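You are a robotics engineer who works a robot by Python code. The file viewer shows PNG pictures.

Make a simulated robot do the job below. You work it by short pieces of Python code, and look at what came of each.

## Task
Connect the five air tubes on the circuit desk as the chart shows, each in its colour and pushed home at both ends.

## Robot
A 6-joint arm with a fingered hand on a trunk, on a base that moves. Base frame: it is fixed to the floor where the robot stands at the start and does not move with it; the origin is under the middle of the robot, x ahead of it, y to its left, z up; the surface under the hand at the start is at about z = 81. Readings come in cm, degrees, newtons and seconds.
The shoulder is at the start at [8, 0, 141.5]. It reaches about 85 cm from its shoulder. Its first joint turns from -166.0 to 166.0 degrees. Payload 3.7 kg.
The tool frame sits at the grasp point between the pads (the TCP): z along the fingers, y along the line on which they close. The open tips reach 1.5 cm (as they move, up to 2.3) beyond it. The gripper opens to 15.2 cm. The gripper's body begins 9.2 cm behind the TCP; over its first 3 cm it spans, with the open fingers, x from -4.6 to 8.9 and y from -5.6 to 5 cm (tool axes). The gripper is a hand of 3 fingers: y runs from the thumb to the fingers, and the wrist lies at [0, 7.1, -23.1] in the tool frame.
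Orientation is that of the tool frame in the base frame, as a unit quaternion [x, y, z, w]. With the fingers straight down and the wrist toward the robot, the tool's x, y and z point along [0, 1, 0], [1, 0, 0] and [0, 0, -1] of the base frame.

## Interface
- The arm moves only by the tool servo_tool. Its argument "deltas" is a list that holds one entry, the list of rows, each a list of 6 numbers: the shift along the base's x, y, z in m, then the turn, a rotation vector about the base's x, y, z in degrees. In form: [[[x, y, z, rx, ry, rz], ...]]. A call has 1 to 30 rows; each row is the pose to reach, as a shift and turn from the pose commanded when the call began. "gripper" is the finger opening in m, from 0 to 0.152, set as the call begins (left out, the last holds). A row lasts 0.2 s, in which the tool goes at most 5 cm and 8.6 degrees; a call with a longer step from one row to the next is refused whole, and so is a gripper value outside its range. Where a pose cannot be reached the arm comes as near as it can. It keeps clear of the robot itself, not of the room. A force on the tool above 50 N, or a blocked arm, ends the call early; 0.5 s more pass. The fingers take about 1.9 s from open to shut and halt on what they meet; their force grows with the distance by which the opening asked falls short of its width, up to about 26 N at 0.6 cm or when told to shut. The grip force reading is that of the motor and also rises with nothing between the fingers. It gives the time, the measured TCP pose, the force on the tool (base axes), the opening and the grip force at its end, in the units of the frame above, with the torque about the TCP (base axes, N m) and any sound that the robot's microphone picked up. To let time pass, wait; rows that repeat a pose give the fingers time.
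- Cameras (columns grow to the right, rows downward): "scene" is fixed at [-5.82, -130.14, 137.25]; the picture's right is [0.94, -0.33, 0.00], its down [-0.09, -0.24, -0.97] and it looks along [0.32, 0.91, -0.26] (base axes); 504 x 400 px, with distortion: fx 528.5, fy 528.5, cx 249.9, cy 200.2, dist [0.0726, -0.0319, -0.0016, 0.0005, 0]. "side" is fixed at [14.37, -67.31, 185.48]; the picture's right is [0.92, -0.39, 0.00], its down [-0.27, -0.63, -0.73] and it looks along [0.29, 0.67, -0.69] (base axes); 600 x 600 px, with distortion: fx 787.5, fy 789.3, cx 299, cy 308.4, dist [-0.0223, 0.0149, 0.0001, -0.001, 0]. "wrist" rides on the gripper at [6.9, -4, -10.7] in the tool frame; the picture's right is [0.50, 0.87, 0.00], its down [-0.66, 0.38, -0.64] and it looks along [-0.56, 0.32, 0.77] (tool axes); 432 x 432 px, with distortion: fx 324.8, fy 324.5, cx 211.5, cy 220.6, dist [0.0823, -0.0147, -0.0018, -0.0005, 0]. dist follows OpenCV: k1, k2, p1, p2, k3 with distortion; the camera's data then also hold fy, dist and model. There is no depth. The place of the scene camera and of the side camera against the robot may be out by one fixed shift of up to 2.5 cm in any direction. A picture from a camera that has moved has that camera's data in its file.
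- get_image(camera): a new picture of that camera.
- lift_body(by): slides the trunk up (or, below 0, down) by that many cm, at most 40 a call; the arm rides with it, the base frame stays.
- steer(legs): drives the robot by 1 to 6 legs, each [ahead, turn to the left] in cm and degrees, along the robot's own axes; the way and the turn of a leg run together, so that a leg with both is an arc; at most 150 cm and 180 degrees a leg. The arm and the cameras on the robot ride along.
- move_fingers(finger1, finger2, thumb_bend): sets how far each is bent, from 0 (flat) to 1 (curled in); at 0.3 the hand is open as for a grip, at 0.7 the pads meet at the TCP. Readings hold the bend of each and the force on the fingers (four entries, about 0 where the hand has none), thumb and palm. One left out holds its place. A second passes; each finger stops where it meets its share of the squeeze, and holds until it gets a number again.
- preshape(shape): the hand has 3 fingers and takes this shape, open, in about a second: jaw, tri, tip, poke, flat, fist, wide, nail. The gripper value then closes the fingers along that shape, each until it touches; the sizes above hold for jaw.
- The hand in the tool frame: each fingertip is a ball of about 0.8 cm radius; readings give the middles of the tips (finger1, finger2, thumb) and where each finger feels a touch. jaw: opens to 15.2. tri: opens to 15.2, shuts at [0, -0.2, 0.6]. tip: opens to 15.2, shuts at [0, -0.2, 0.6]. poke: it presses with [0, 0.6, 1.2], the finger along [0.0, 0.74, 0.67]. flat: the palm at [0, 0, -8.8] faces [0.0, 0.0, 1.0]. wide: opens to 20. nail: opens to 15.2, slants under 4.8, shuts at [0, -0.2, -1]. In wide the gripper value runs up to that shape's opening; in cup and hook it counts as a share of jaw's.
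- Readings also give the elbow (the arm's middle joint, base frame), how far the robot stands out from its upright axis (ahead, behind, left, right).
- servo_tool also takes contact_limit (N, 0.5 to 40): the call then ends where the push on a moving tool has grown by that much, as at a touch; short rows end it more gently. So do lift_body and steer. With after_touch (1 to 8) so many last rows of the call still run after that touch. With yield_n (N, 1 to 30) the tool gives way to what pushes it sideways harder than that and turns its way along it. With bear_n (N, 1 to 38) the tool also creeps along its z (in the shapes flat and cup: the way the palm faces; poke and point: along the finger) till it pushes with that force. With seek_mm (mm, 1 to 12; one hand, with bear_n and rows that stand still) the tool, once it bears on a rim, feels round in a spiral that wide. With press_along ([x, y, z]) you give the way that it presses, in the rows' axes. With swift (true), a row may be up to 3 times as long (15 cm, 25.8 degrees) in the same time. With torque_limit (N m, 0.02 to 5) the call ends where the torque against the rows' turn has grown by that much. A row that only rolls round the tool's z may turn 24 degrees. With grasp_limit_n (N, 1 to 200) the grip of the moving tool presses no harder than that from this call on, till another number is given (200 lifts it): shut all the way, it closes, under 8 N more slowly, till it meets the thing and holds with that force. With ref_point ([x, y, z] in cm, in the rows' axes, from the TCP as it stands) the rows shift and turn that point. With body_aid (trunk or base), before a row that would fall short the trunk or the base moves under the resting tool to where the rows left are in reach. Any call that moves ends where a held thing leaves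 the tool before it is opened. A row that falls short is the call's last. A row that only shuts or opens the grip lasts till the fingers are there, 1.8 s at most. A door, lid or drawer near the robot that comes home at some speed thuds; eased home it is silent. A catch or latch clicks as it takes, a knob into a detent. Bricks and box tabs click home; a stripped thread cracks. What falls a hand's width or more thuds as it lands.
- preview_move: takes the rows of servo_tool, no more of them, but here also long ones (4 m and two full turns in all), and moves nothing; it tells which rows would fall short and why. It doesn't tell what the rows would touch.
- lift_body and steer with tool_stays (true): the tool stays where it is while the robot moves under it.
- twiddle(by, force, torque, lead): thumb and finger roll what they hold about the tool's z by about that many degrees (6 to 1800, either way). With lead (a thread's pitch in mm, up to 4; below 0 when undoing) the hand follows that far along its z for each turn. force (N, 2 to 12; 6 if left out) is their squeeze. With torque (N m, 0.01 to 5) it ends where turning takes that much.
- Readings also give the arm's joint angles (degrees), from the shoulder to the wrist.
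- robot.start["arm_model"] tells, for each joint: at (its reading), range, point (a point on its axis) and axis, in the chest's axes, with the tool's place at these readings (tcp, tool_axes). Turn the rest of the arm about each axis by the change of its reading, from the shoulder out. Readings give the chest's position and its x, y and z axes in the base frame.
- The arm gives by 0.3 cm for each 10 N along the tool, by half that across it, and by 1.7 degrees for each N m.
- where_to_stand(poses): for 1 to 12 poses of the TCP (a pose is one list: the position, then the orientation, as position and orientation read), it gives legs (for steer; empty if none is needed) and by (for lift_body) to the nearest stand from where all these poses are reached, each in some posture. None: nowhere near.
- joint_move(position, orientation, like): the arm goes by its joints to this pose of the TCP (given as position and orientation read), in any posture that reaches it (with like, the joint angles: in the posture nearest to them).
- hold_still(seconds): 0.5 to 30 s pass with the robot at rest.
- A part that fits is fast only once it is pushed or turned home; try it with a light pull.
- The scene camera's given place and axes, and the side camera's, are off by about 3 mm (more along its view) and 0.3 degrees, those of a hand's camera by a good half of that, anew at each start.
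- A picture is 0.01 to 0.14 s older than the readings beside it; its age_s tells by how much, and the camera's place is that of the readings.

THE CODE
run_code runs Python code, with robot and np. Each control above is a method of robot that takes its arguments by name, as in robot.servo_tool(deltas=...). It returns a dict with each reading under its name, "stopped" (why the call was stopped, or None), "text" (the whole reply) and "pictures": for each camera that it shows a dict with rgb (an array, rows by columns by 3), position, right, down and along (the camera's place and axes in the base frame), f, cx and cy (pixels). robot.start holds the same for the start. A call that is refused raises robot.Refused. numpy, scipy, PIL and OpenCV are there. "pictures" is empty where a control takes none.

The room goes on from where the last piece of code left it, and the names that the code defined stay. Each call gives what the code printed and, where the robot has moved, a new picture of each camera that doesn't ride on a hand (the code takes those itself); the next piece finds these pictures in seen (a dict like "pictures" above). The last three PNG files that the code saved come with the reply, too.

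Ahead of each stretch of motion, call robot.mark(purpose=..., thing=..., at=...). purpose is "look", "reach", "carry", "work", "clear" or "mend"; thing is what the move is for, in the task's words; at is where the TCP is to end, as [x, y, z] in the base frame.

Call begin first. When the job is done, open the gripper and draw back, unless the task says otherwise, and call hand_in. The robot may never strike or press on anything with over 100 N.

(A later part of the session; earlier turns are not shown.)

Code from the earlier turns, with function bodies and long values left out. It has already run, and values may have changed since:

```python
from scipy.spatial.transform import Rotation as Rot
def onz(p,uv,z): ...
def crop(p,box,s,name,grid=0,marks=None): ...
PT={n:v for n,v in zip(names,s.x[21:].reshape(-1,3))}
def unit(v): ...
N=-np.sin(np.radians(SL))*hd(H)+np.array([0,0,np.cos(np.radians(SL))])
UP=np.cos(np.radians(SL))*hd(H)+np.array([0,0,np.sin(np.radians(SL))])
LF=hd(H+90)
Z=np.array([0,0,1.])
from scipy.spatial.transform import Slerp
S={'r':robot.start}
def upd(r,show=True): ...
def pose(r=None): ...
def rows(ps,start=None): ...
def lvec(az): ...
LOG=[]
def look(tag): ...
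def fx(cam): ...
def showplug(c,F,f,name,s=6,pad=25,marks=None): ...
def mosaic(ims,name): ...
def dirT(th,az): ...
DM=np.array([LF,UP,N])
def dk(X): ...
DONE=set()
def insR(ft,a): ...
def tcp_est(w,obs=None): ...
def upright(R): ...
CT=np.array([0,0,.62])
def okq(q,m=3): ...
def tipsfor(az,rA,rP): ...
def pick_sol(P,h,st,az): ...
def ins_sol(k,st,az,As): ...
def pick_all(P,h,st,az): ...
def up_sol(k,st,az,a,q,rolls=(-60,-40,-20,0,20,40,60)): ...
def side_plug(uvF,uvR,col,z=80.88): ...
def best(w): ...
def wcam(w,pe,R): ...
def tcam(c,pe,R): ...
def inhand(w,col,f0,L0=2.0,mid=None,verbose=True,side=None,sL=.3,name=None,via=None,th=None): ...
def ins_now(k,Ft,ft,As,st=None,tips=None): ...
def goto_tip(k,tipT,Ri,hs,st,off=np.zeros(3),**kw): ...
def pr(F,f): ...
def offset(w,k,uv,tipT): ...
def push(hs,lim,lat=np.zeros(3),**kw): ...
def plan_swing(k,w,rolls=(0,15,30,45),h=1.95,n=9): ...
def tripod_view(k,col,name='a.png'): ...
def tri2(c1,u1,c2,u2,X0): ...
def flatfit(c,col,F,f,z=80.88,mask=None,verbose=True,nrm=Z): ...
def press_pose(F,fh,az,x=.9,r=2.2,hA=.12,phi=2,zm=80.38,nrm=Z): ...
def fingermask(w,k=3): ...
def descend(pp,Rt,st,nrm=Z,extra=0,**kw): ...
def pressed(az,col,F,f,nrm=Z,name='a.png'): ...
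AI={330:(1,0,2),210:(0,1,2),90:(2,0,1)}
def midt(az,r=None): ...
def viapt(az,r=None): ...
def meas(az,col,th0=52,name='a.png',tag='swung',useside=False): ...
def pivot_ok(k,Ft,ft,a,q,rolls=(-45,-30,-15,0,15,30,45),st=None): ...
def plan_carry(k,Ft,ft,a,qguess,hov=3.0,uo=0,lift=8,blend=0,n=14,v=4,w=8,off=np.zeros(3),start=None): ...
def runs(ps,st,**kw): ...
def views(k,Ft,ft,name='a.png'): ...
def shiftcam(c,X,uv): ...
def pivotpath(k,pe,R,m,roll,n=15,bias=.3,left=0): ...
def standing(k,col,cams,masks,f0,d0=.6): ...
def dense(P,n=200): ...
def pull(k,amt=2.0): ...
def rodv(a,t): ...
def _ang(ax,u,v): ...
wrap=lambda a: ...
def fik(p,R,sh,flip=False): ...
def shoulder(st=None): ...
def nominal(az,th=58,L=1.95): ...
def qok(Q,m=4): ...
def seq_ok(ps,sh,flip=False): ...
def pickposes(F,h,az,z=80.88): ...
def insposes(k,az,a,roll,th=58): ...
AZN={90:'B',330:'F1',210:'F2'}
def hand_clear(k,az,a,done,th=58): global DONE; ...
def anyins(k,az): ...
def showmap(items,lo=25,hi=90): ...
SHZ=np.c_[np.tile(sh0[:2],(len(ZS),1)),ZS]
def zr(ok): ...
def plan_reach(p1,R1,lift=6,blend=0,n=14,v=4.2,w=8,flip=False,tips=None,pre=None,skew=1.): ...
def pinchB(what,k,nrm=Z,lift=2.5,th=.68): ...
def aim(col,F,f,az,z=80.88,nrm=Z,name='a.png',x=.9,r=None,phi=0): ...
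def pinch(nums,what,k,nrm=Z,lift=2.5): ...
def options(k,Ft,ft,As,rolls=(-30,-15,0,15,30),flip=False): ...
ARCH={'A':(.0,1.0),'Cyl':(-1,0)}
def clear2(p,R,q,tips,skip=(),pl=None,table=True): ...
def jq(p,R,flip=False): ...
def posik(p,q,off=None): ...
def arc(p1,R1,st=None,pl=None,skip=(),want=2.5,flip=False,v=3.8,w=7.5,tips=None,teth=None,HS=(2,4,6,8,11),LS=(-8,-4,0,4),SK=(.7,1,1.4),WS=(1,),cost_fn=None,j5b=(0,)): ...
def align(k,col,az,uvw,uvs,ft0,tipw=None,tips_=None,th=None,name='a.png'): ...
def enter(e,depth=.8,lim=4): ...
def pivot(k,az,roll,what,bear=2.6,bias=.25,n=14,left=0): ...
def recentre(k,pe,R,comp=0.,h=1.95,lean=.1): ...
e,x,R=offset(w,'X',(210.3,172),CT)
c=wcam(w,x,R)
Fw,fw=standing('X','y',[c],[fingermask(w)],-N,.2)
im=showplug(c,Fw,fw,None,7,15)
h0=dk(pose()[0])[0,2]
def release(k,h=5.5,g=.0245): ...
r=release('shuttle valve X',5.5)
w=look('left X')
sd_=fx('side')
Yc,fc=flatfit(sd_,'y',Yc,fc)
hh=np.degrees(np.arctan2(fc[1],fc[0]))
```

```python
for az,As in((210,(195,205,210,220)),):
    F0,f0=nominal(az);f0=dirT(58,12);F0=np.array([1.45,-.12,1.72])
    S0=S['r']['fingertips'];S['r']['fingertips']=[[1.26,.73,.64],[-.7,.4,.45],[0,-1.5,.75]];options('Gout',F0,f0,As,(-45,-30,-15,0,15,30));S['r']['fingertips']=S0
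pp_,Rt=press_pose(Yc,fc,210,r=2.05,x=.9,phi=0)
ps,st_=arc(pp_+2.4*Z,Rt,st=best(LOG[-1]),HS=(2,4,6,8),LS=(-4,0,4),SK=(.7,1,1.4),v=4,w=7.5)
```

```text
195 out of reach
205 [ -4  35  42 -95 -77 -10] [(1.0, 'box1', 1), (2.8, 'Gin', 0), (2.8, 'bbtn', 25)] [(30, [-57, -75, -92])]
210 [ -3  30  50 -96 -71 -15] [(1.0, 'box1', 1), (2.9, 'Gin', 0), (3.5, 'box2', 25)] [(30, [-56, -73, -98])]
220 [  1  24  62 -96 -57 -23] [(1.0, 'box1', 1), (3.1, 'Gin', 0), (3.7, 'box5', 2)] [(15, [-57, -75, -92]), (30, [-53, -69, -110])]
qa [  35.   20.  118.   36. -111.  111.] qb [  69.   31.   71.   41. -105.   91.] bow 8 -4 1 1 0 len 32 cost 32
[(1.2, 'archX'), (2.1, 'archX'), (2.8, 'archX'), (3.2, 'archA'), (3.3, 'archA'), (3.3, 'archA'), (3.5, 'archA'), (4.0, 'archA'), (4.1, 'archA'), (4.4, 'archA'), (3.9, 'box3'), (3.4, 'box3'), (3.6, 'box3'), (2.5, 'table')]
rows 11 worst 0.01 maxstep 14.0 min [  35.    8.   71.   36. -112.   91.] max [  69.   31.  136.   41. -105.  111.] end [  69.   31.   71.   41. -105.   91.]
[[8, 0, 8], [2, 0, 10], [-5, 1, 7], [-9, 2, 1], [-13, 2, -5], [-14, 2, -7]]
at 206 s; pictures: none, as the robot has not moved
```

```python
ps,st_=arc(pp_+2.4*Z,Rt,st=best(LOG[-1]),HS=(7,8,9),LS=(-2,0),SK=(.85,1,1.2),v=3.2,w=7)
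robot.mark(purpose='reach',thing='yellow tube, second plug',at=pp_.tolist())
r=runs(ps,st_)
F_,f_,pp_,Rt,st_=aim('y',Yc,fc,210)
```

```text
qa [  35.   20.  118.   36. -111.  111.] qb [  69.   31.   71.   41. -105.   91.] bow 8 -2 1 1 0 len 32 cost 32
[(1.0, 'archX'), (1.7, 'archA'), (2.2, 'archA'), (2.6, 'archA'), (2.6, 'archA'), (2.5, 'archA'), (2.9, 'archA'), (3.3, 'archA'), (3.8, 'archA'), (4.1, 'archA'), (3.6, 'box3'), (3.4, 'box3'), (3.6, 'box5'), (2.5, 'table')]
rows 13 worst 0.0 maxstep 11.0 min [  35.   12.   71.   36. -112.   91.] max [  69.   31.  133.   41. -105.  111.] end [  69.   31.   71.   41. -105.   91.]
[[8, 0, 8], [3, 1, 9], [-2, 2, 8], [-6, 3, 4], [-10, 3, 0], [-13, 3, -5], [-14, 2, -7]]
{'stopped': None, 'time': 208.9, 'position': [54.3, 29.0, 84.4], 'wrist_force': [0.0, -0.6, -0.4], 'moment': [0.01, -0.03, -0.03], 'finger_gap': 2.38, 'grasp_force': 0.0, 'bend': [0.64, 0.64, 0.64], 'finger forces': [0.0, 0.1, 0.0, 0.0, 0.0, 0.0], 'fingertips': [[1.77, 0.93, 0.53], [-1.81, 1.01, 0.66], [-0.01, -2.03, 0.6]], 'joint angles': [69.2, 32.0, 0.0, 69.5, 41.1, -105.1, 90.6]}
  > joints allow a turn about the tool's z of: [80.0, -20.0]
F [55.31 28.77 80.88] f [ 94.59 -32.44  -0.07] head -18.9 rms 0.45 {}
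shift [-0.02  0.08 -2.24] turn [ 0.02 -0.29  1.43]
at 209 s; pictures: scene, side, a.png
```

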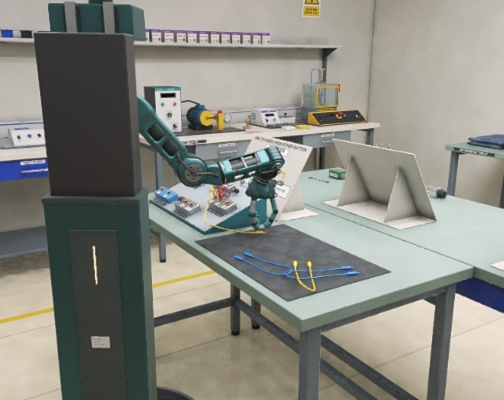

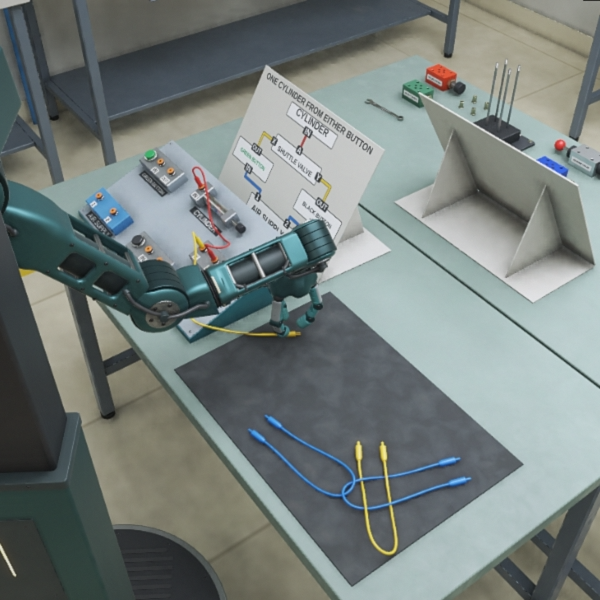

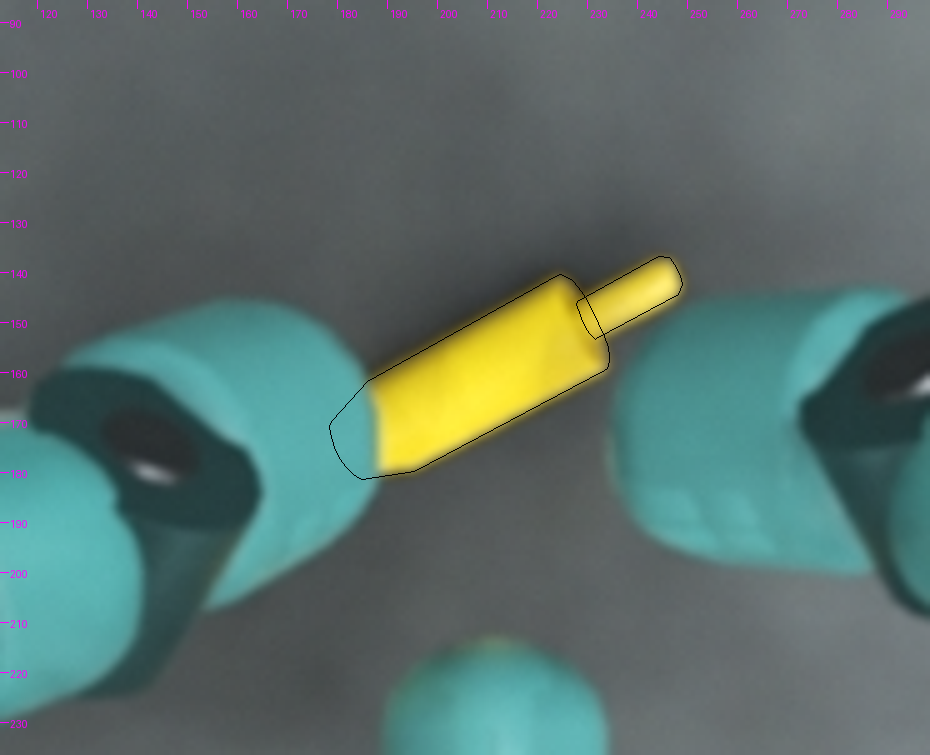

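```python
r=descend(pp_,Rt,st_)
pressed(210,'y',F_,f_)
```

```text
{'stopped': "stopped in row 8: the force on the tool changed by as much as was asked; the commanded pose now lies on the row's line, as far along as the tool got", 'time': 211.3, 'position': [54.38, 28.98, 82.33], 'wrist_force': [0.8, 1.1, 3.1], 'moment': [-0.01, -0.03, 0.01], 'finger_gap': 2.34, 'grasp_force': 0.0, 'bend': [0.64, 0.64, 0.64], 'finger forces': [2.0, 0.0, 0.0, 0.1, 0.0, 0.0], 'fingertips': [[1.76, 0.97, 0.58], [-1.81, 1.01, 0.66], [-0.01, -2.03, 0.6]], 'joint angles': [69.1, 32.0, 0.0, 65.0, 40.1, -102.0, 86.3]}
  > touch: [[1.59, 0.84, 1.48], -, -]
  > joints allow a turn about the tool's z of: [80.0, -30.0]
  > stopped in row 8: the force on the tool changed by as much as was asked; the commanded pose now lies on the row's line, as far along as the tool got
moved 0.14 0.03 yaw 0.4
  ahead 0.83 left -0.04 h 1.22
  ahead -2.24 left -1.85 h 1.13
  ahead -2.20 left 1.68 h 1.19
at 211 s; pictures: scene, side, a.png
```

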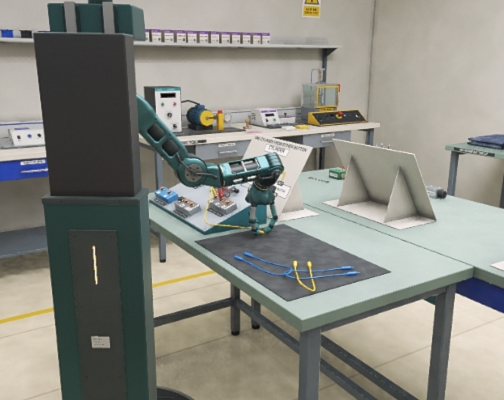

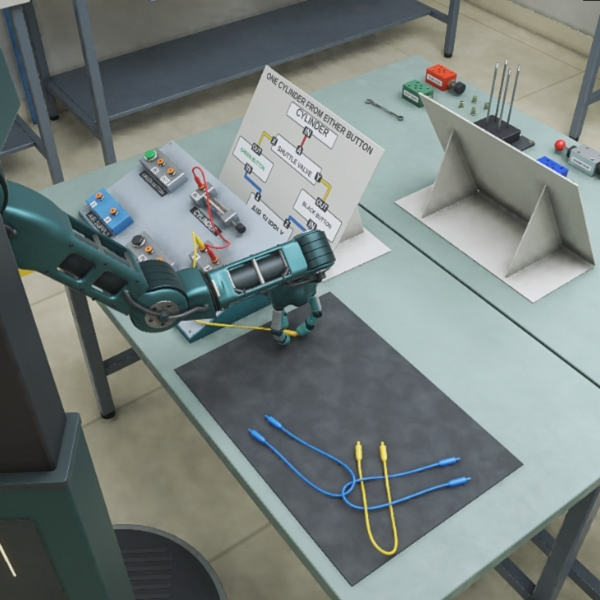

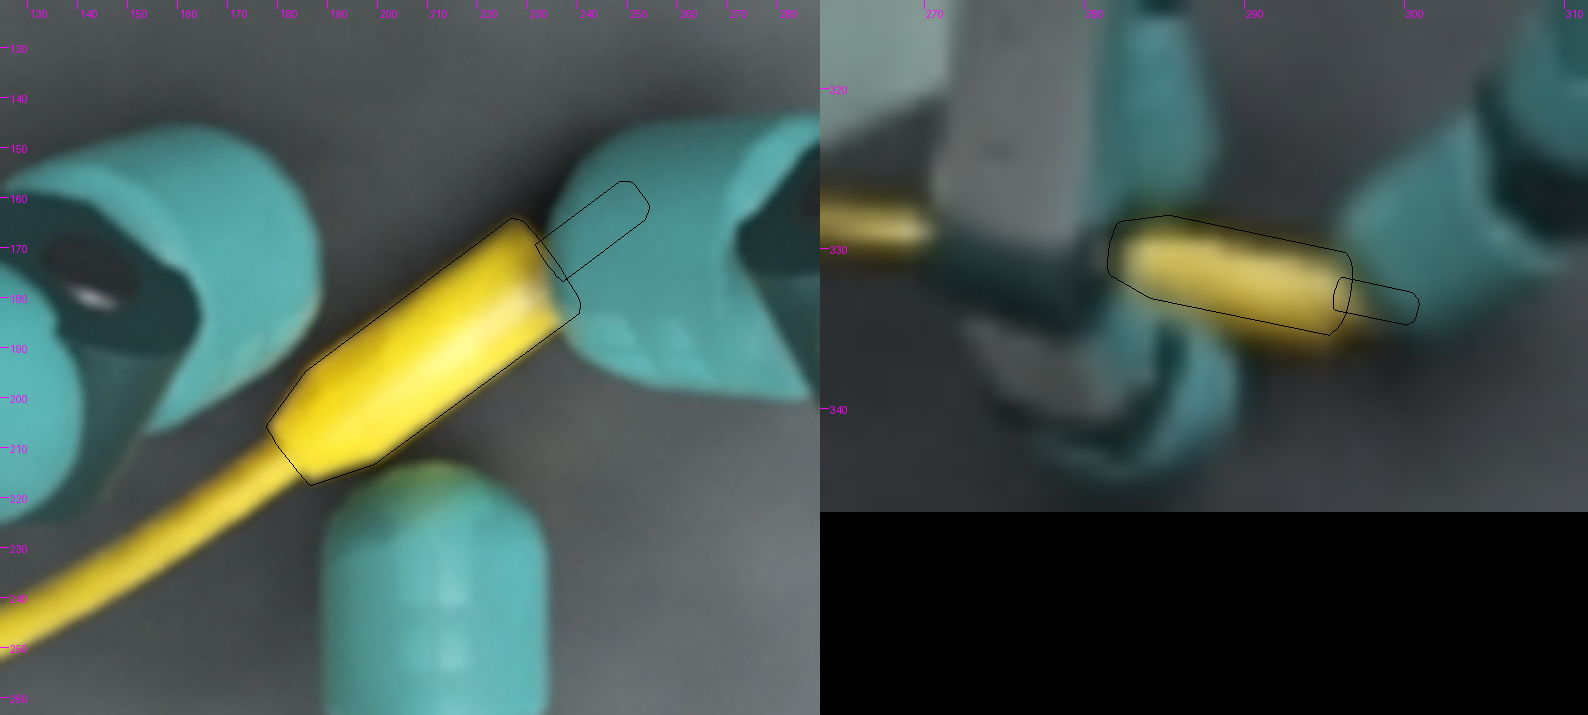

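```python
r=pinch(dict(finger2=.725,thumb_bend=.68),'yellow tube to green button OUT','Gout')
```

```text
{'stopped': None, 'time': 212.6, 'position': [54.14, 29.0, 82.38], 'wrist_force': [-0.9, 0.0, 2.9], 'moment': [-0.03, -0.01, 0.03], 'finger_gap': 1.43, 'grasp_force': 9.8, 'bend': [0.63, 0.68, 0.68], 'finger forces': [2.3, 8.7, 0.0, 0.0, 8.5, 0.1], 'fingertips': [[1.75, 1.11, 0.59], [-0.96, 0.52, 0.68], [0.0, -1.33, 0.76]], 'joint angles': [69.1, 31.9, 0.0, 65.3, 40.2, -102.1, 86.4]}
  > mean force: [-0.36, -0.01, 2.87]
  > touch: [[1.74, 1.01, 1.65], [-0.8, 0.11, 0.87], [-0.24, -0.78, 0.64]]
{'stopped': None, 'time': 213.8, 'position': [54.29, 28.98, 84.61], 'wrist_force': [0.4, 0.2, 0.2], 'moment': [0.0, 0.0, 0.02], 'finger_gap': 1.5, 'grasp_force': 9.2, 'bend': [0.63, 0.68, 0.69], 'finger forces': [0.0, 9.1, 0.1, 0.1, 8.6, 0.0], 'fingertips': [[1.86, 1.15, 0.7], [-0.96, 0.52, 0.68], [0.0, -1.33, 0.76]], 'joint angles': [69.2, 32.2, 0.0, 69.9, 41.0, -106.0, 89.7]}
  > touch: [-, [-0.71, 0.1, 0.79], [-0.3, -0.81, 0.94]]
  > joints allow a turn about the tool's z of: [80.0, -20.0]
at 214 s; pictures: scene, side, b.png
```

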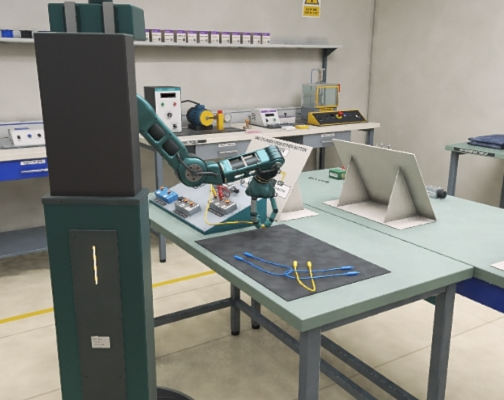

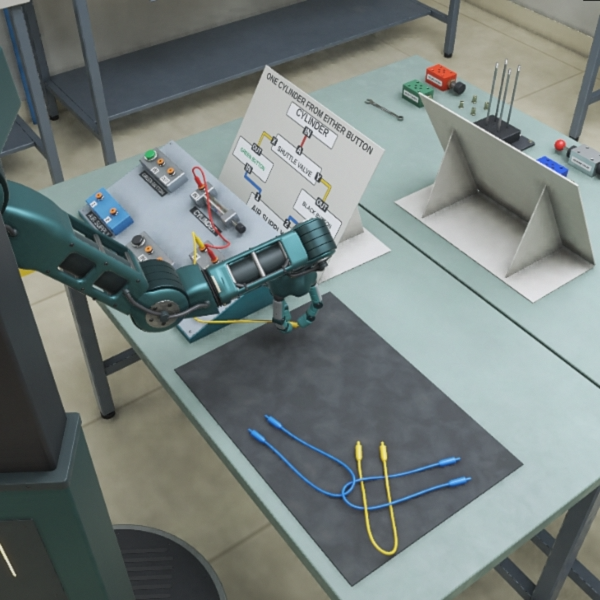

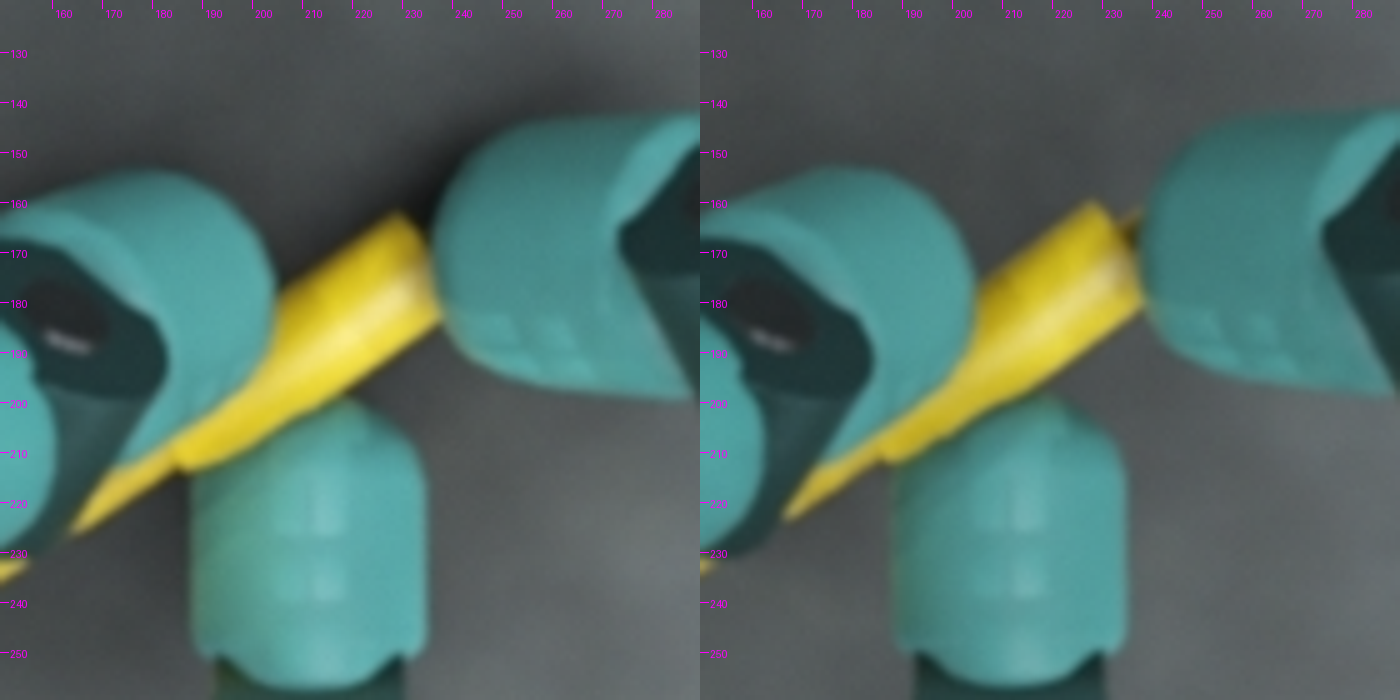

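```python
r=upd(robot.move_fingers(thumb_bend=.669))
w=look('yawed');crop(w,(150,120,290,260),5,'b.png',10)
```

```text
{'stopped': None, 'time': 214.8, 'position': [54.32, 28.98, 84.62], 'wrist_force': [-0.5, -1.1, 0.6], 'moment': [0.02, 0.0, -0.03], 'finger_gap': 1.8, 'grasp_force': 0.1, 'bend': [0.63, 0.69, 0.66], 'finger forces': [0.0, 0.1, 0.0, 0.0, 0.0, 0.0], 'fingertips': [[1.86, 1.15, 0.7], [-0.91, 0.48, 0.67], [-0.01, -1.69, 0.58]], 'joint angles': [69.2, 32.2, 0.0, 69.8, 41.0, -105.9, 89.7]}
  > mean force: [-0.01, -0.17, -0.12]
at 215 s; pictures: scene, side, b.png
```

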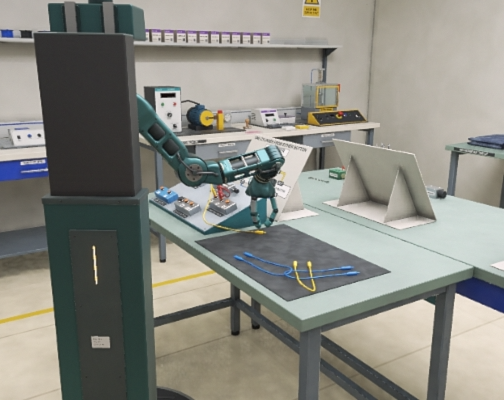

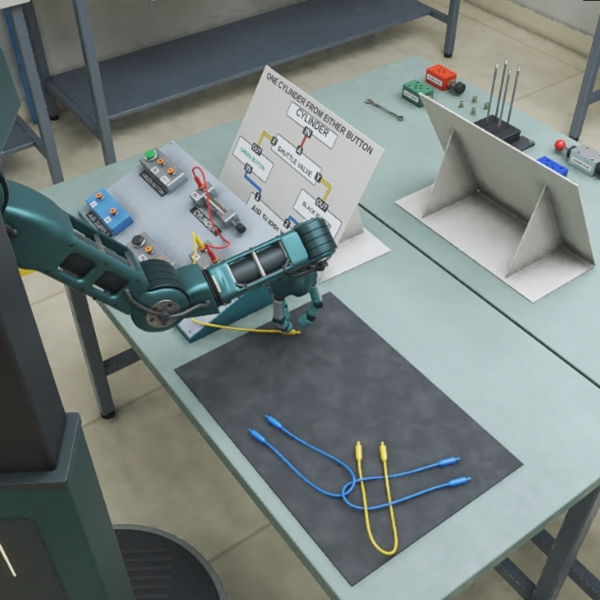

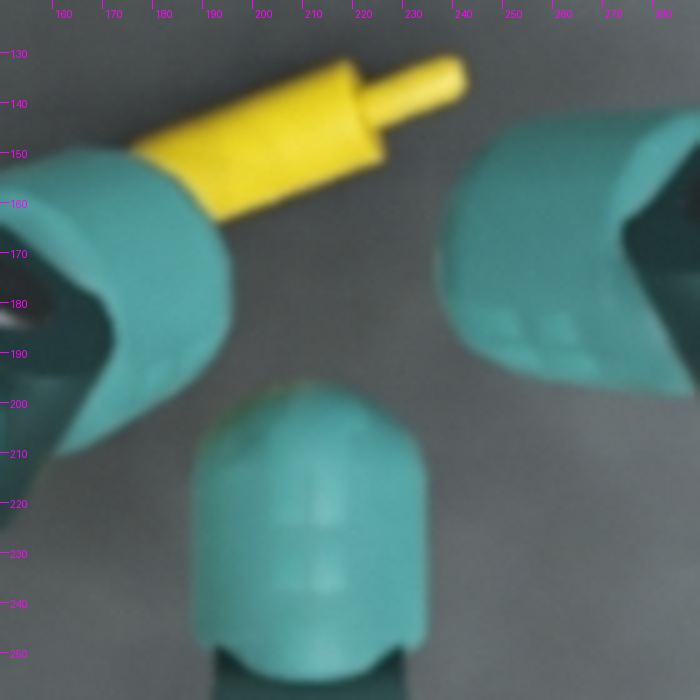

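```python
robot.mark(purpose='mend',thing='yellow tube: pick the dropped plug up again',at=pp_.tolist())
pe,R=best(w);c=wcam(w,pe,R)
F_,f_=flatfit(c,'y',onz(c,(223,141.5),80.88),unit(onz(c,(240,135),80.88)-onz(c,(190,154),80.88)),mask=fingermask(w))
pp_,Rt=press_pose(F_,unit(np.r_[f_[:2],0]),210,r=2.05,x=.9,phi=0);print(pp_-pe)
ps=[(pe+(pp_+1.9*Z-pe)*t,Slerp([0,1],Rot.from_matrix([R,Rt]))(t).as_matrix()) for t in(.4,.8,1,1,1)]
r=runs(ps,(pe,R),gripper=.0245)
F_,f_,pp_,Rt,st_=aim('y',F_,f_,210,name=None)
if np.linalg.norm((pp_-st_[0])[:2])<.5 and min(np.linalg.norm(np.array(S['r']['fingertips'])[:,:2],axis=1))>1.85:
    r=descend(pp_,Rt,st_)
    pressed(210,'y',F_,f_)
```

```text
F [55.39 29.21 80.88] f [ 89.38 -44.85  -0.02] head -26.6 rms 0.45 {}
[ 0.07  0.7  -2.44]
{'stopped': None, 'time': 215.9, 'position': [54.24, 29.73, 84.18], 'wrist_force': [0.7, -0.3, -0.5], 'moment': [0.0, 0.0, 0.03], 'finger_gap': 2.4, 'grasp_force': 0.1, 'bend': [0.64, 0.64, 0.64], 'finger forces': [0.0, 0.0, 0.0, 0.0, 0.0, 0.0], 'fingertips': [[1.81, 1.0, 0.54], [-1.7, 0.95, 0.6], [0.03, -2.03, 0.61]], 'joint angles': [68.4, 30.5, 0.0, 71.8, 40.8, -101.0, 96.2]}
  > mean force: [0.12, -0.52, 0.01]
  > joints allow a turn about the tool's z of: [70.0, -30.0]
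F [55.31 29.12 80.88] f [ 90.28 -43.    -0.06] head -25.5 rms 0.44 {}
shift [ 0.04 -0.09 -2.02] turn [0.16 0.02 0.97]
{'stopped': "stopped in row 7: the force on the tool changed by as much as was asked; the commanded pose now lies on the row's line, as far along as the tool got", 'time': 217.8, 'position': [54.2, 29.62, 82.34], 'wrist_force': [1.0, -0.1, 2.6], 'moment': [-0.03, 0.0, 0.0], 'finger_gap': 2.31, 'grasp_force': 0.0, 'bend': [0.64, 0.64, 0.64], 'finger forces': [2.4, 0.0, 0.0, 0.0, 0.0, 0.0], 'fingertips': [[1.81, 1.0, 0.54], [-1.7, 0.95, 0.6], [0.03, -2.03, 0.61]], 'joint angles': [68.6, 30.3, 0.0, 68.0, 40.6, -98.5, 92.7]}
  > touch: [[1.59, 0.89, 1.54], -, -]
  > joints allow a turn about the tool's z of: [70.0, -40.0]
  > stopped in row 7: the force on the tool changed by as much as was asked; the commanded pose now lies on the row's line, as far along as the tool got
moved 0.02 0.16 yaw -0.8
  ahead 0.77 left -0.07 h 1.41
  ahead -2.30 left -1.77 h 1.34
  ahead -2.27 left 1.68 h 1.34
at 218 s; pictures: scene, side, a.png
```

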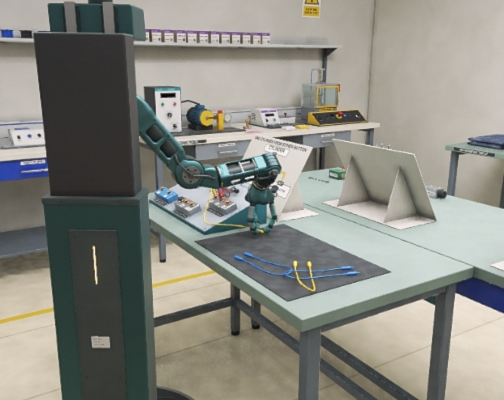

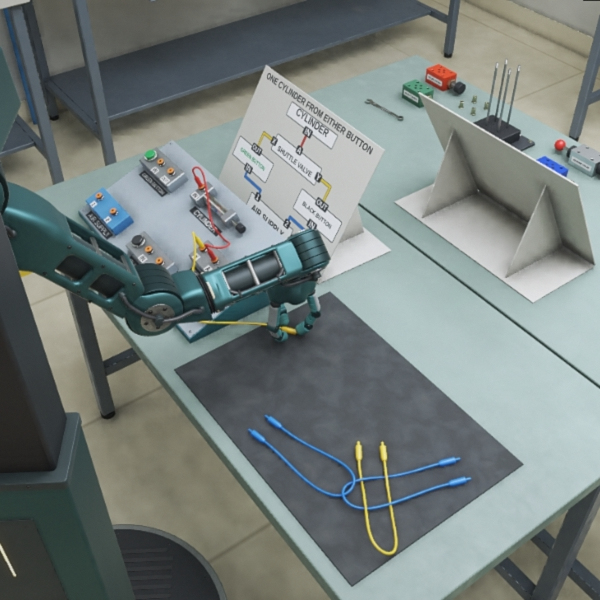

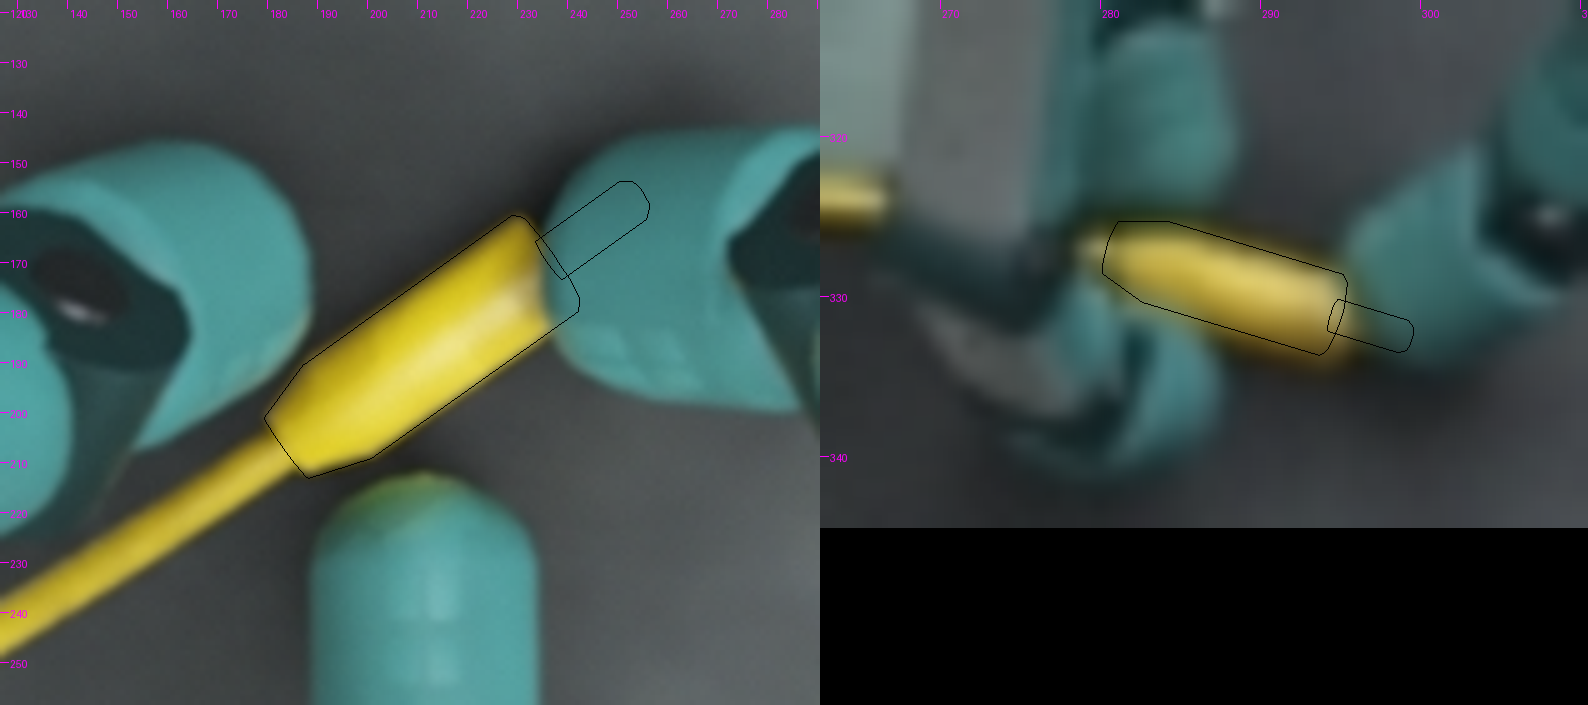

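```python
def dip(az,deg):
    pe,R=pose();A=pe+R@(np.array(S['r']['fingertips'][AI[az][0]])+[0,0,.9]);fw_=-R@lvec(az);ax=unit(np.cross(fw_,-R[:,2]))
    Rr=Rot.from_rotvec(np.radians(deg)*ax).as_matrix();p2=A+Rr@(pe-A);print('pinch side moves',(p2+Rr@R@(lvec(az)+CT))-(pe+R@(lvec(az)+CT)))
    return upd(robot.servo_tool(deltas=[rows([(p2,Rr@R)]*2,(pe,R))]))
r=dip(210,2.5)
r=pinch(dict(finger2=.735,thumb_bend=.675),'yellow tube to green button OUT','Gout')
```

```text
pinch side moves [-0.03  0.01 -0.13]
{'stopped': None, 'time': 218.4, 'position': [54.17, 29.55, 82.3], 'wrist_force': [0.6, 0.2, 1.6], 'moment': [-0.04, -0.04, 0.04], 'finger_gap': 2.3, 'grasp_force': 0.1, 'bend': [0.63, 0.64, 0.64], 'finger forces': [1.9, 0.0, 0.0, 0.0, 0.0, 0.0], 'fingertips': [[1.81, 1.0, 0.54], [-1.7, 0.95, 0.6], [0.03, -2.03, 0.61]], 'joint angles': [68.2, 28.2, 0.0, 71.8, 39.6, -97.7, 92.5]}
  > touch: [[1.49, 0.84, 1.35], -, -]
  > joints allow a turn about the tool's z of: [70.0, -40.0]
{'stopped': None, 'time': 219.8, 'position': [54.15, 29.56, 82.32], 'wrist_force': [-0.6, -0.3, 3.2], 'moment': [-0.04, -0.02, -0.03], 'finger_gap': 1.62, 'grasp_force': 9.7, 'bend': [0.63, 0.7, 0.66], 'finger forces': [2.3, 8.7, 0.0, 0.0, 8.0, 0.1], 'fingertips': [[1.77, 1.12, 0.68], [-0.8, 0.55, 0.43], [-0.08, -1.49, 0.57]], 'joint angles': [68.2, 28.2, 0.0, 71.9, 39.6, -97.7, 92.5]}
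  > mean force: [-0.09, -0.11, 2.14]
  > touch: [[1.59, 0.82, 1.4], [-0.48, -0.01, 0.75], [-0.15, -0.88, 0.69]]
{'stopped': None, 'time': 221.1, 'position': [54.18, 29.73, 84.82], 'wrist_force': [0.4, 0.1, 0.5], 'moment': [0.03, -0.03, 0.02], 'finger_gap': 1.68, 'grasp_force': 8.6, 'bend': [0.63, 0.71, 0.67], 'finger forces': [0.2, 8.3, 0.1, 0.0, 8.1, 0.0], 'fingertips': [[1.76, 0.98, 0.74], [-0.6, 0.34, 0.35], [-0.03, -1.6, 0.74]], 'joint angles': [68.1, 28.8, 0.0, 76.3, 40.2, -101.5, 95.8]}
  > touch: [-, [-0.44, -0.19, 0.74], [-0.21, -1.12, 0.94]]
  > joints allow a turn about the tool's z of: [70.0, -30.0]
at 221 s; pictures: scene, side, b.png
```

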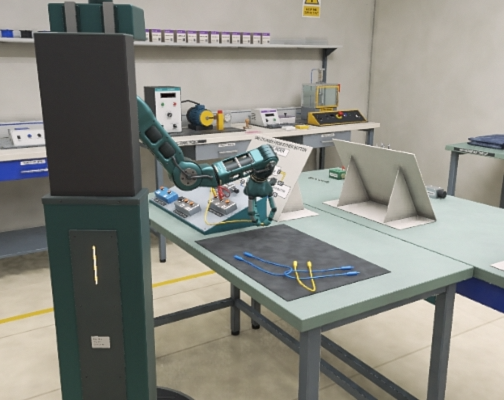

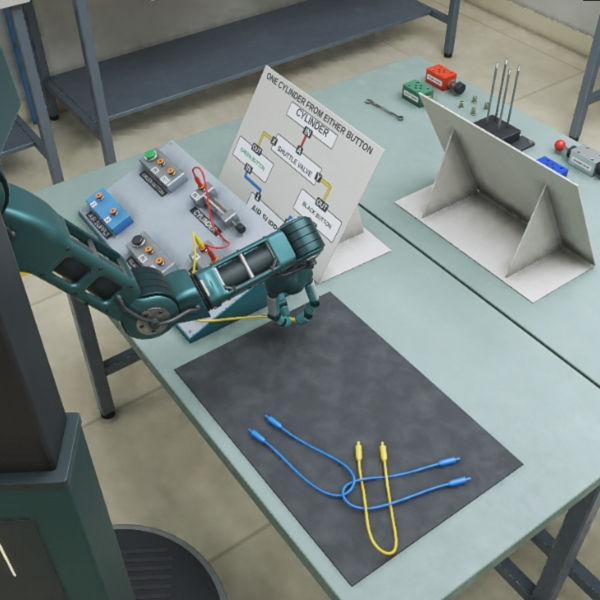

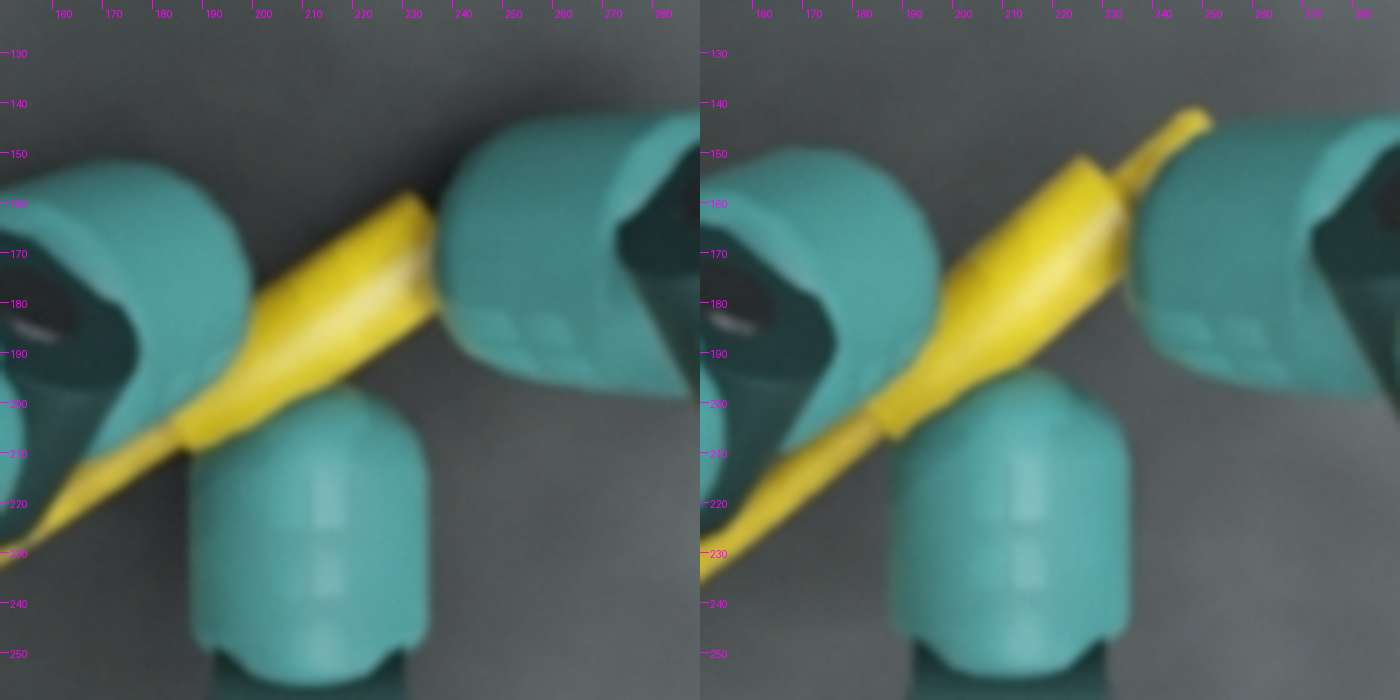

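```python
r=upd(robot.move_fingers(finger1=.685,finger2=.735,thumb_bend=.683))
try: Ft,ft=meas(210,'y',60)
except Exception as e:
    print(e);crop(look('x'),(150,120,290,260),5,'a.png',10)
```

```text
{'stopped': None, 'time': 222.4, 'position': [54.16, 29.72, 84.79], 'wrist_force': [0.1, 0.9, 0.1], 'moment': [-0.02, 0.0, -0.01], 'finger_gap': 1.3, 'grasp_force': 9.4, 'bend': [0.66, 0.72, 0.67], 'finger forces': [2.2, 8.6, 0.1, 0.0, 8.0, 0.0], 'fingertips': [[1.3, 0.75, 0.67], [-0.51, 0.21, 0.29], [-0.01, -1.68, 0.82]], 'joint angles': [68.1, 28.8, 0.0, 76.2, 40.2, -101.5, 95.8]}
  > mean force: [0.15, 0.05, -0.09]
  > touch: [[1.22, 0.49, 1.52], [-0.39, -0.3, 0.86], [-0.25, -1.18, 0.82]]
mid [-0.32 -0.74  0.84] via [1.18 0.36 1.95]
F [ 1.51 -0.01  1.66] tip [2.24 0.26 2.  ] theta 66.3 az 20.5 L 2.13 off [-0.   -0.05  0.04]
at 222 s; pictures: scene, side, a.png
```

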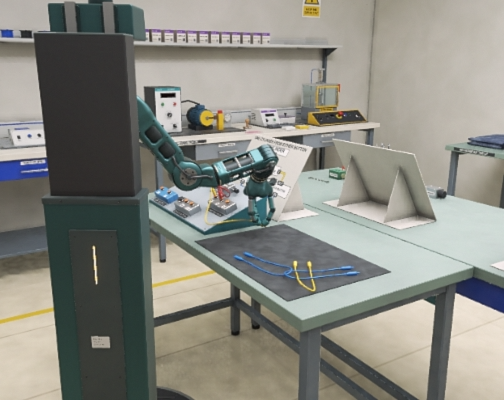

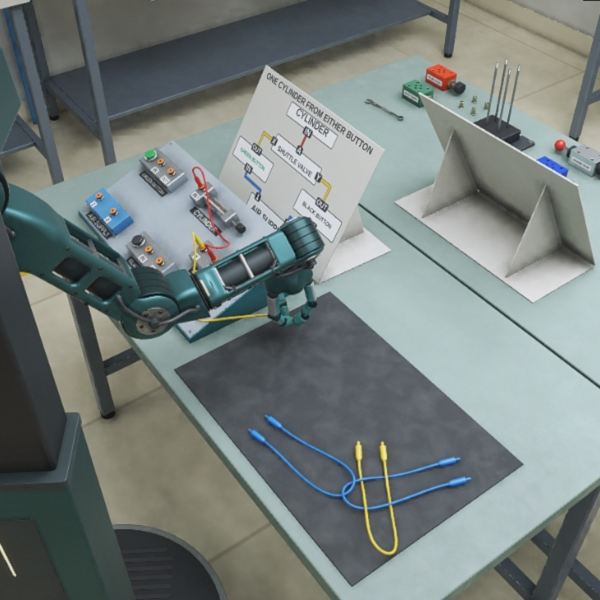

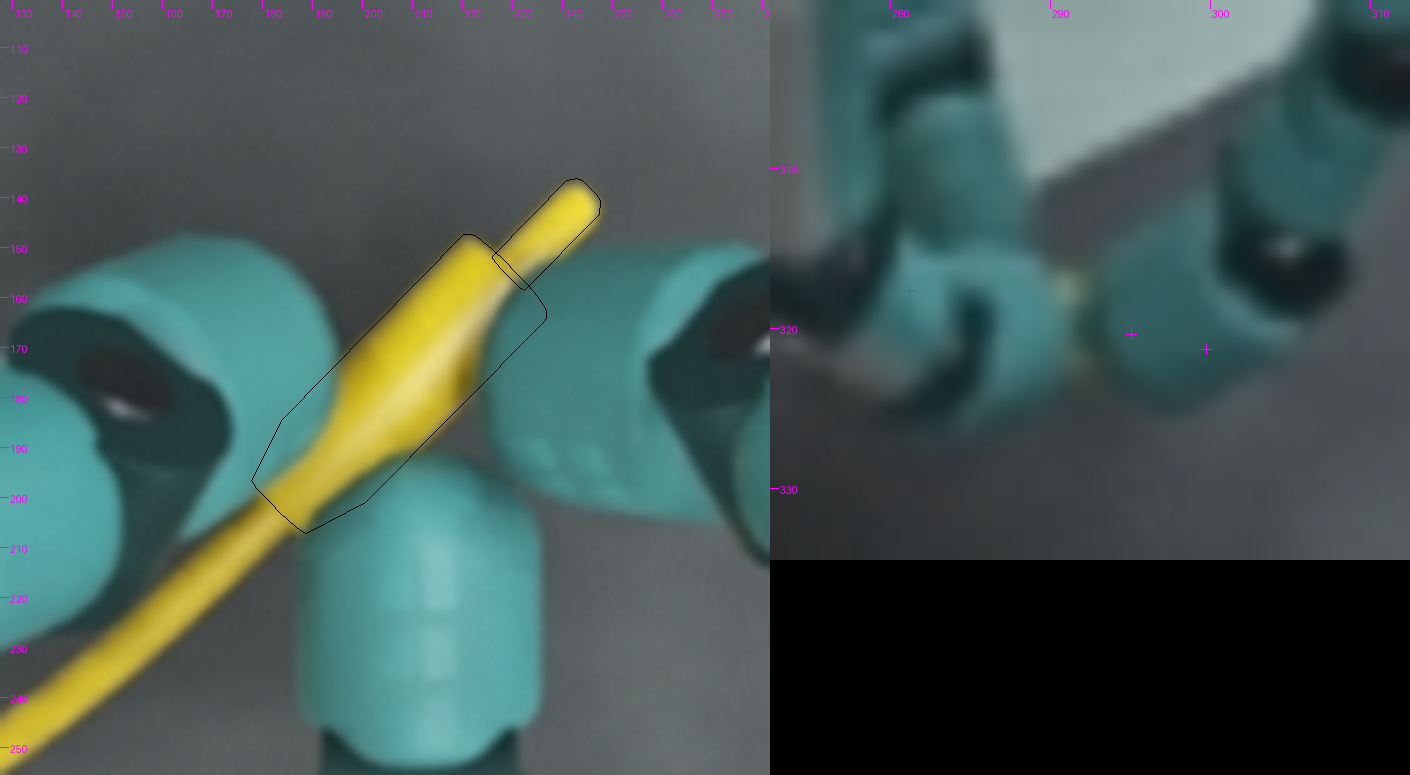

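```python
r=upd(robot.move_fingers(thumb_bend=.692))
try: Ft,ft=meas(210,'y',60)
except Exception as e:
    print(e);crop(look('x'),(150,120,290,260),5,'a.png',10)
```

```text
{'stopped': None, 'time': 223.4, 'position': [54.17, 29.72, 84.79], 'wrist_force': [0.5, -0.2, -0.1], 'moment': [-0.01, -0.05, -0.04], 'finger_gap': 0.97, 'grasp_force': 17.8, 'bend': [0.66, 0.71, 0.69], 'finger forces': [6.7, 13.2, 0.0, 0.1, 16.0, 0.1], 'fingertips': [[1.21, 0.73, 0.79], [-0.52, 0.34, 0.44], [0.01, -1.54, 0.78]], 'joint angles': [68.1, 28.8, 0.0, 76.2, 40.2, -101.5, 95.8]}
  > mean force: [0.12, -0.03, 0.14]
  > touch: [[1.24, 0.42, 1.68], [-0.49, -0.2, 0.81], [-0.25, -1.0, 0.89]]
mid [-0.37 -0.6   0.85] via [1.25 0.27 2.1 ]
F [ 1.41 -0.03  1.77] tip [2.13 0.2  2.15] theta 63.3 az 17.5 L 2.08 off [-0.01 -0.01  0.02]
at 223 s; pictures: scene, side, a.png
```

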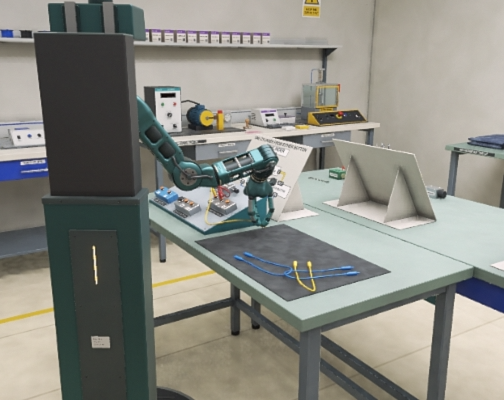

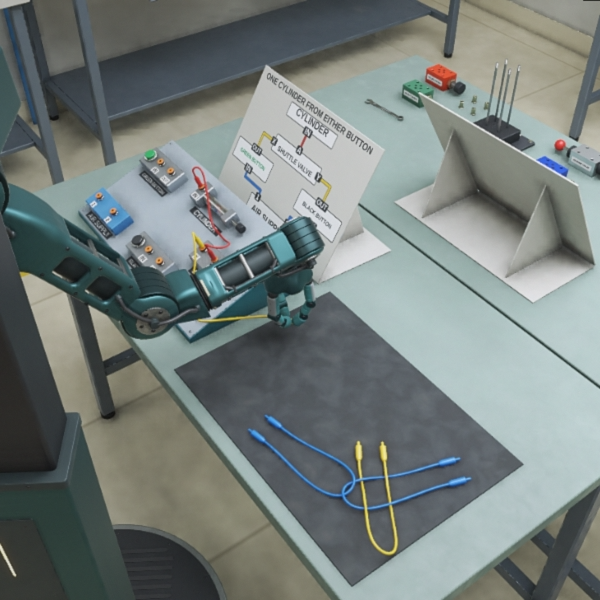

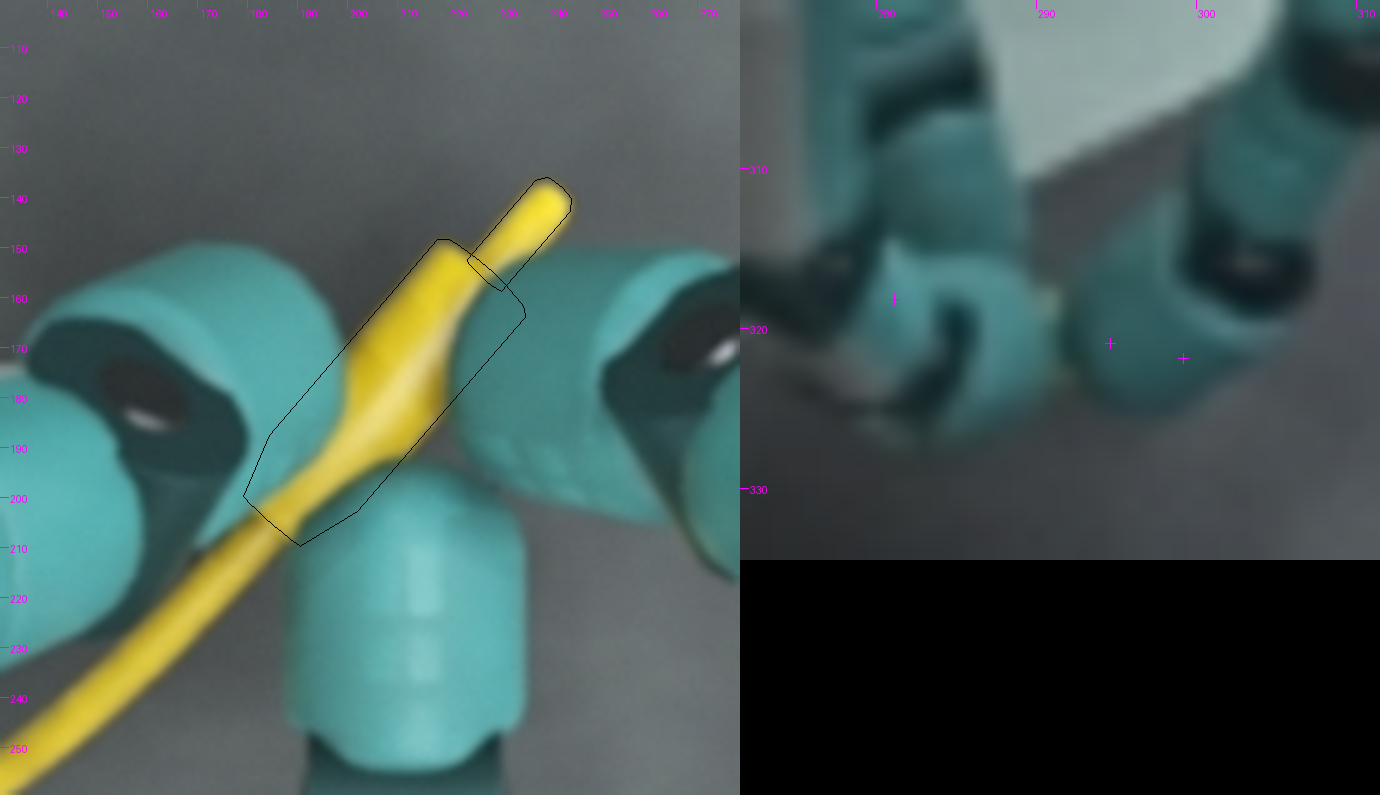

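```python
Ft,ft=inhand(LOG[-1],'y',ft,2.05,midt(210),th=60.5);tipT=Ft+.96*ft
options('Gout',Ft,ft,(205,210,215,220,225),(0,15,30,45))
a_=215;Ri=insR(ft,a_);ph=PT['Gout']+1.3*N-Ri@tipT
ps,st_=arc(ph,Ri,pl=(Ft,ft),v=3.4,w=7,HS=(8,11,14,17),LS=(-6,-3,0,3),SK=(.7,1,1.3),WS=(.7,1,1.4),teth=(PT['X']+3*N,30))
```

```text
F [ 1.37 -0.    1.86] tip [2.08 0.24 2.27] theta 60.6 az 18.6 L 2.10 off [-0.01 -0.02  0.02]
205 [  -4   36   36 -103  -78   -7] [(0.8, 'box1', 1), (2.8, 'Gin', 0), (3.1, 'box2', 25)] [(30, [-56, -73, -101]), (45, [-50, -66, -119])]
210 [  -3   30   46 -104  -70  -12] [(0.8, 'box1', 2), (2.9, 'Gin', 0), (3.4, 'box5', 2)] [(15, [-58, -76, -88]), (30, [-54, -71, -107]), (45, [-48, -64, -125])]
215 [  -1   26   54 -105  -63  -16] [(0.7, 'box1', 2), (3.0, 'Gin', 0), (3.4, 'box5', 2)] [(15, [-57, -75, -95]), (30, [-52, -68, -113]), (45, [-45, -62, -131])]
220 [   2   23   59 -106  -56  -18] [(0.7, 'box1', 2), (3.1, 'Gin', 0), (3.4, 'box5', 2)] [(15, [-56, -73, -101]), (30, [-50, -66, -119]), (45, [-41, -60, -138])]
225 [   4   21   64 -106  -48  -20] [(0.6, 'box1', 2), (3.2, 'Gin', 0), (3.4, 'box5', 2)] [(0, [-58, -76, -88]), (15, [-54, -71, -107]), (30, [-48, -64, -125]), (45, [-38, -59, -144])]
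qa [  68.   29.   76.   40. -101.   96.] qb [  -1.   25.   60. -103.  -63.  -21.] bow 17 -6 0.7 0.7 0 len 61 cost 64
[(4.3, 'box3'), (3.5, 'archA'), (3.6, 'archA'), (4.4, 'archA'), (5.1, 'archA'), (5.3, 'archX'), (5.1, 'archX'), (4.7, 'archX'), (4.7, 'archX'), (4.3, 'Bout'), (3.4, 'archCyl'), (2.4, 'archCyl'), (2.7, 'archCyl'), (1.3, 'Gout')]
rows 39 worst 0.0 maxstep 8.0 min [  -1.   -6.   60. -103. -103.  -21.] max [ 68.  29. 135.  40. -63.  96.] end [  -1.   25.   60. -103.  -63.  -21.]
[[-13, 3, -6], [-12, 3, -4], [-11, 4, -2], [-10, 5, 1], [-9, 5, 4], [-7, 6, 7], [-4, 6, 10], [-2, 6, 12], [1, 6, 14], [4, 5, 15], [7, 5, 16], [10, 5, 16], [13, 5, 15], [16, 5, 14], [19, 5, 13], [22, 5, 11], [26, 5, 9], [29, 6, 7], [31, 6, 5], [33, 7, 4]]
at 223 s; pictures: none, as the robot has not moved
```

```python
import inspect
print(len(ps), a_, Ft, ft, ph)
print(pose())
```

```text
39 215 [ 1.37 -0.    1.86] [0.83 0.28 0.49] [43.23 74.18 95.75]
(array([54.17, 29.72, 84.79]), array([[ 1.  ,  0.08,  0.04],
       [ 0.08, -1.  , -0.01],
       [ 0.04,  0.02, -1.  ]]))
at 223 s; pictures: none, as the robot has not moved
```

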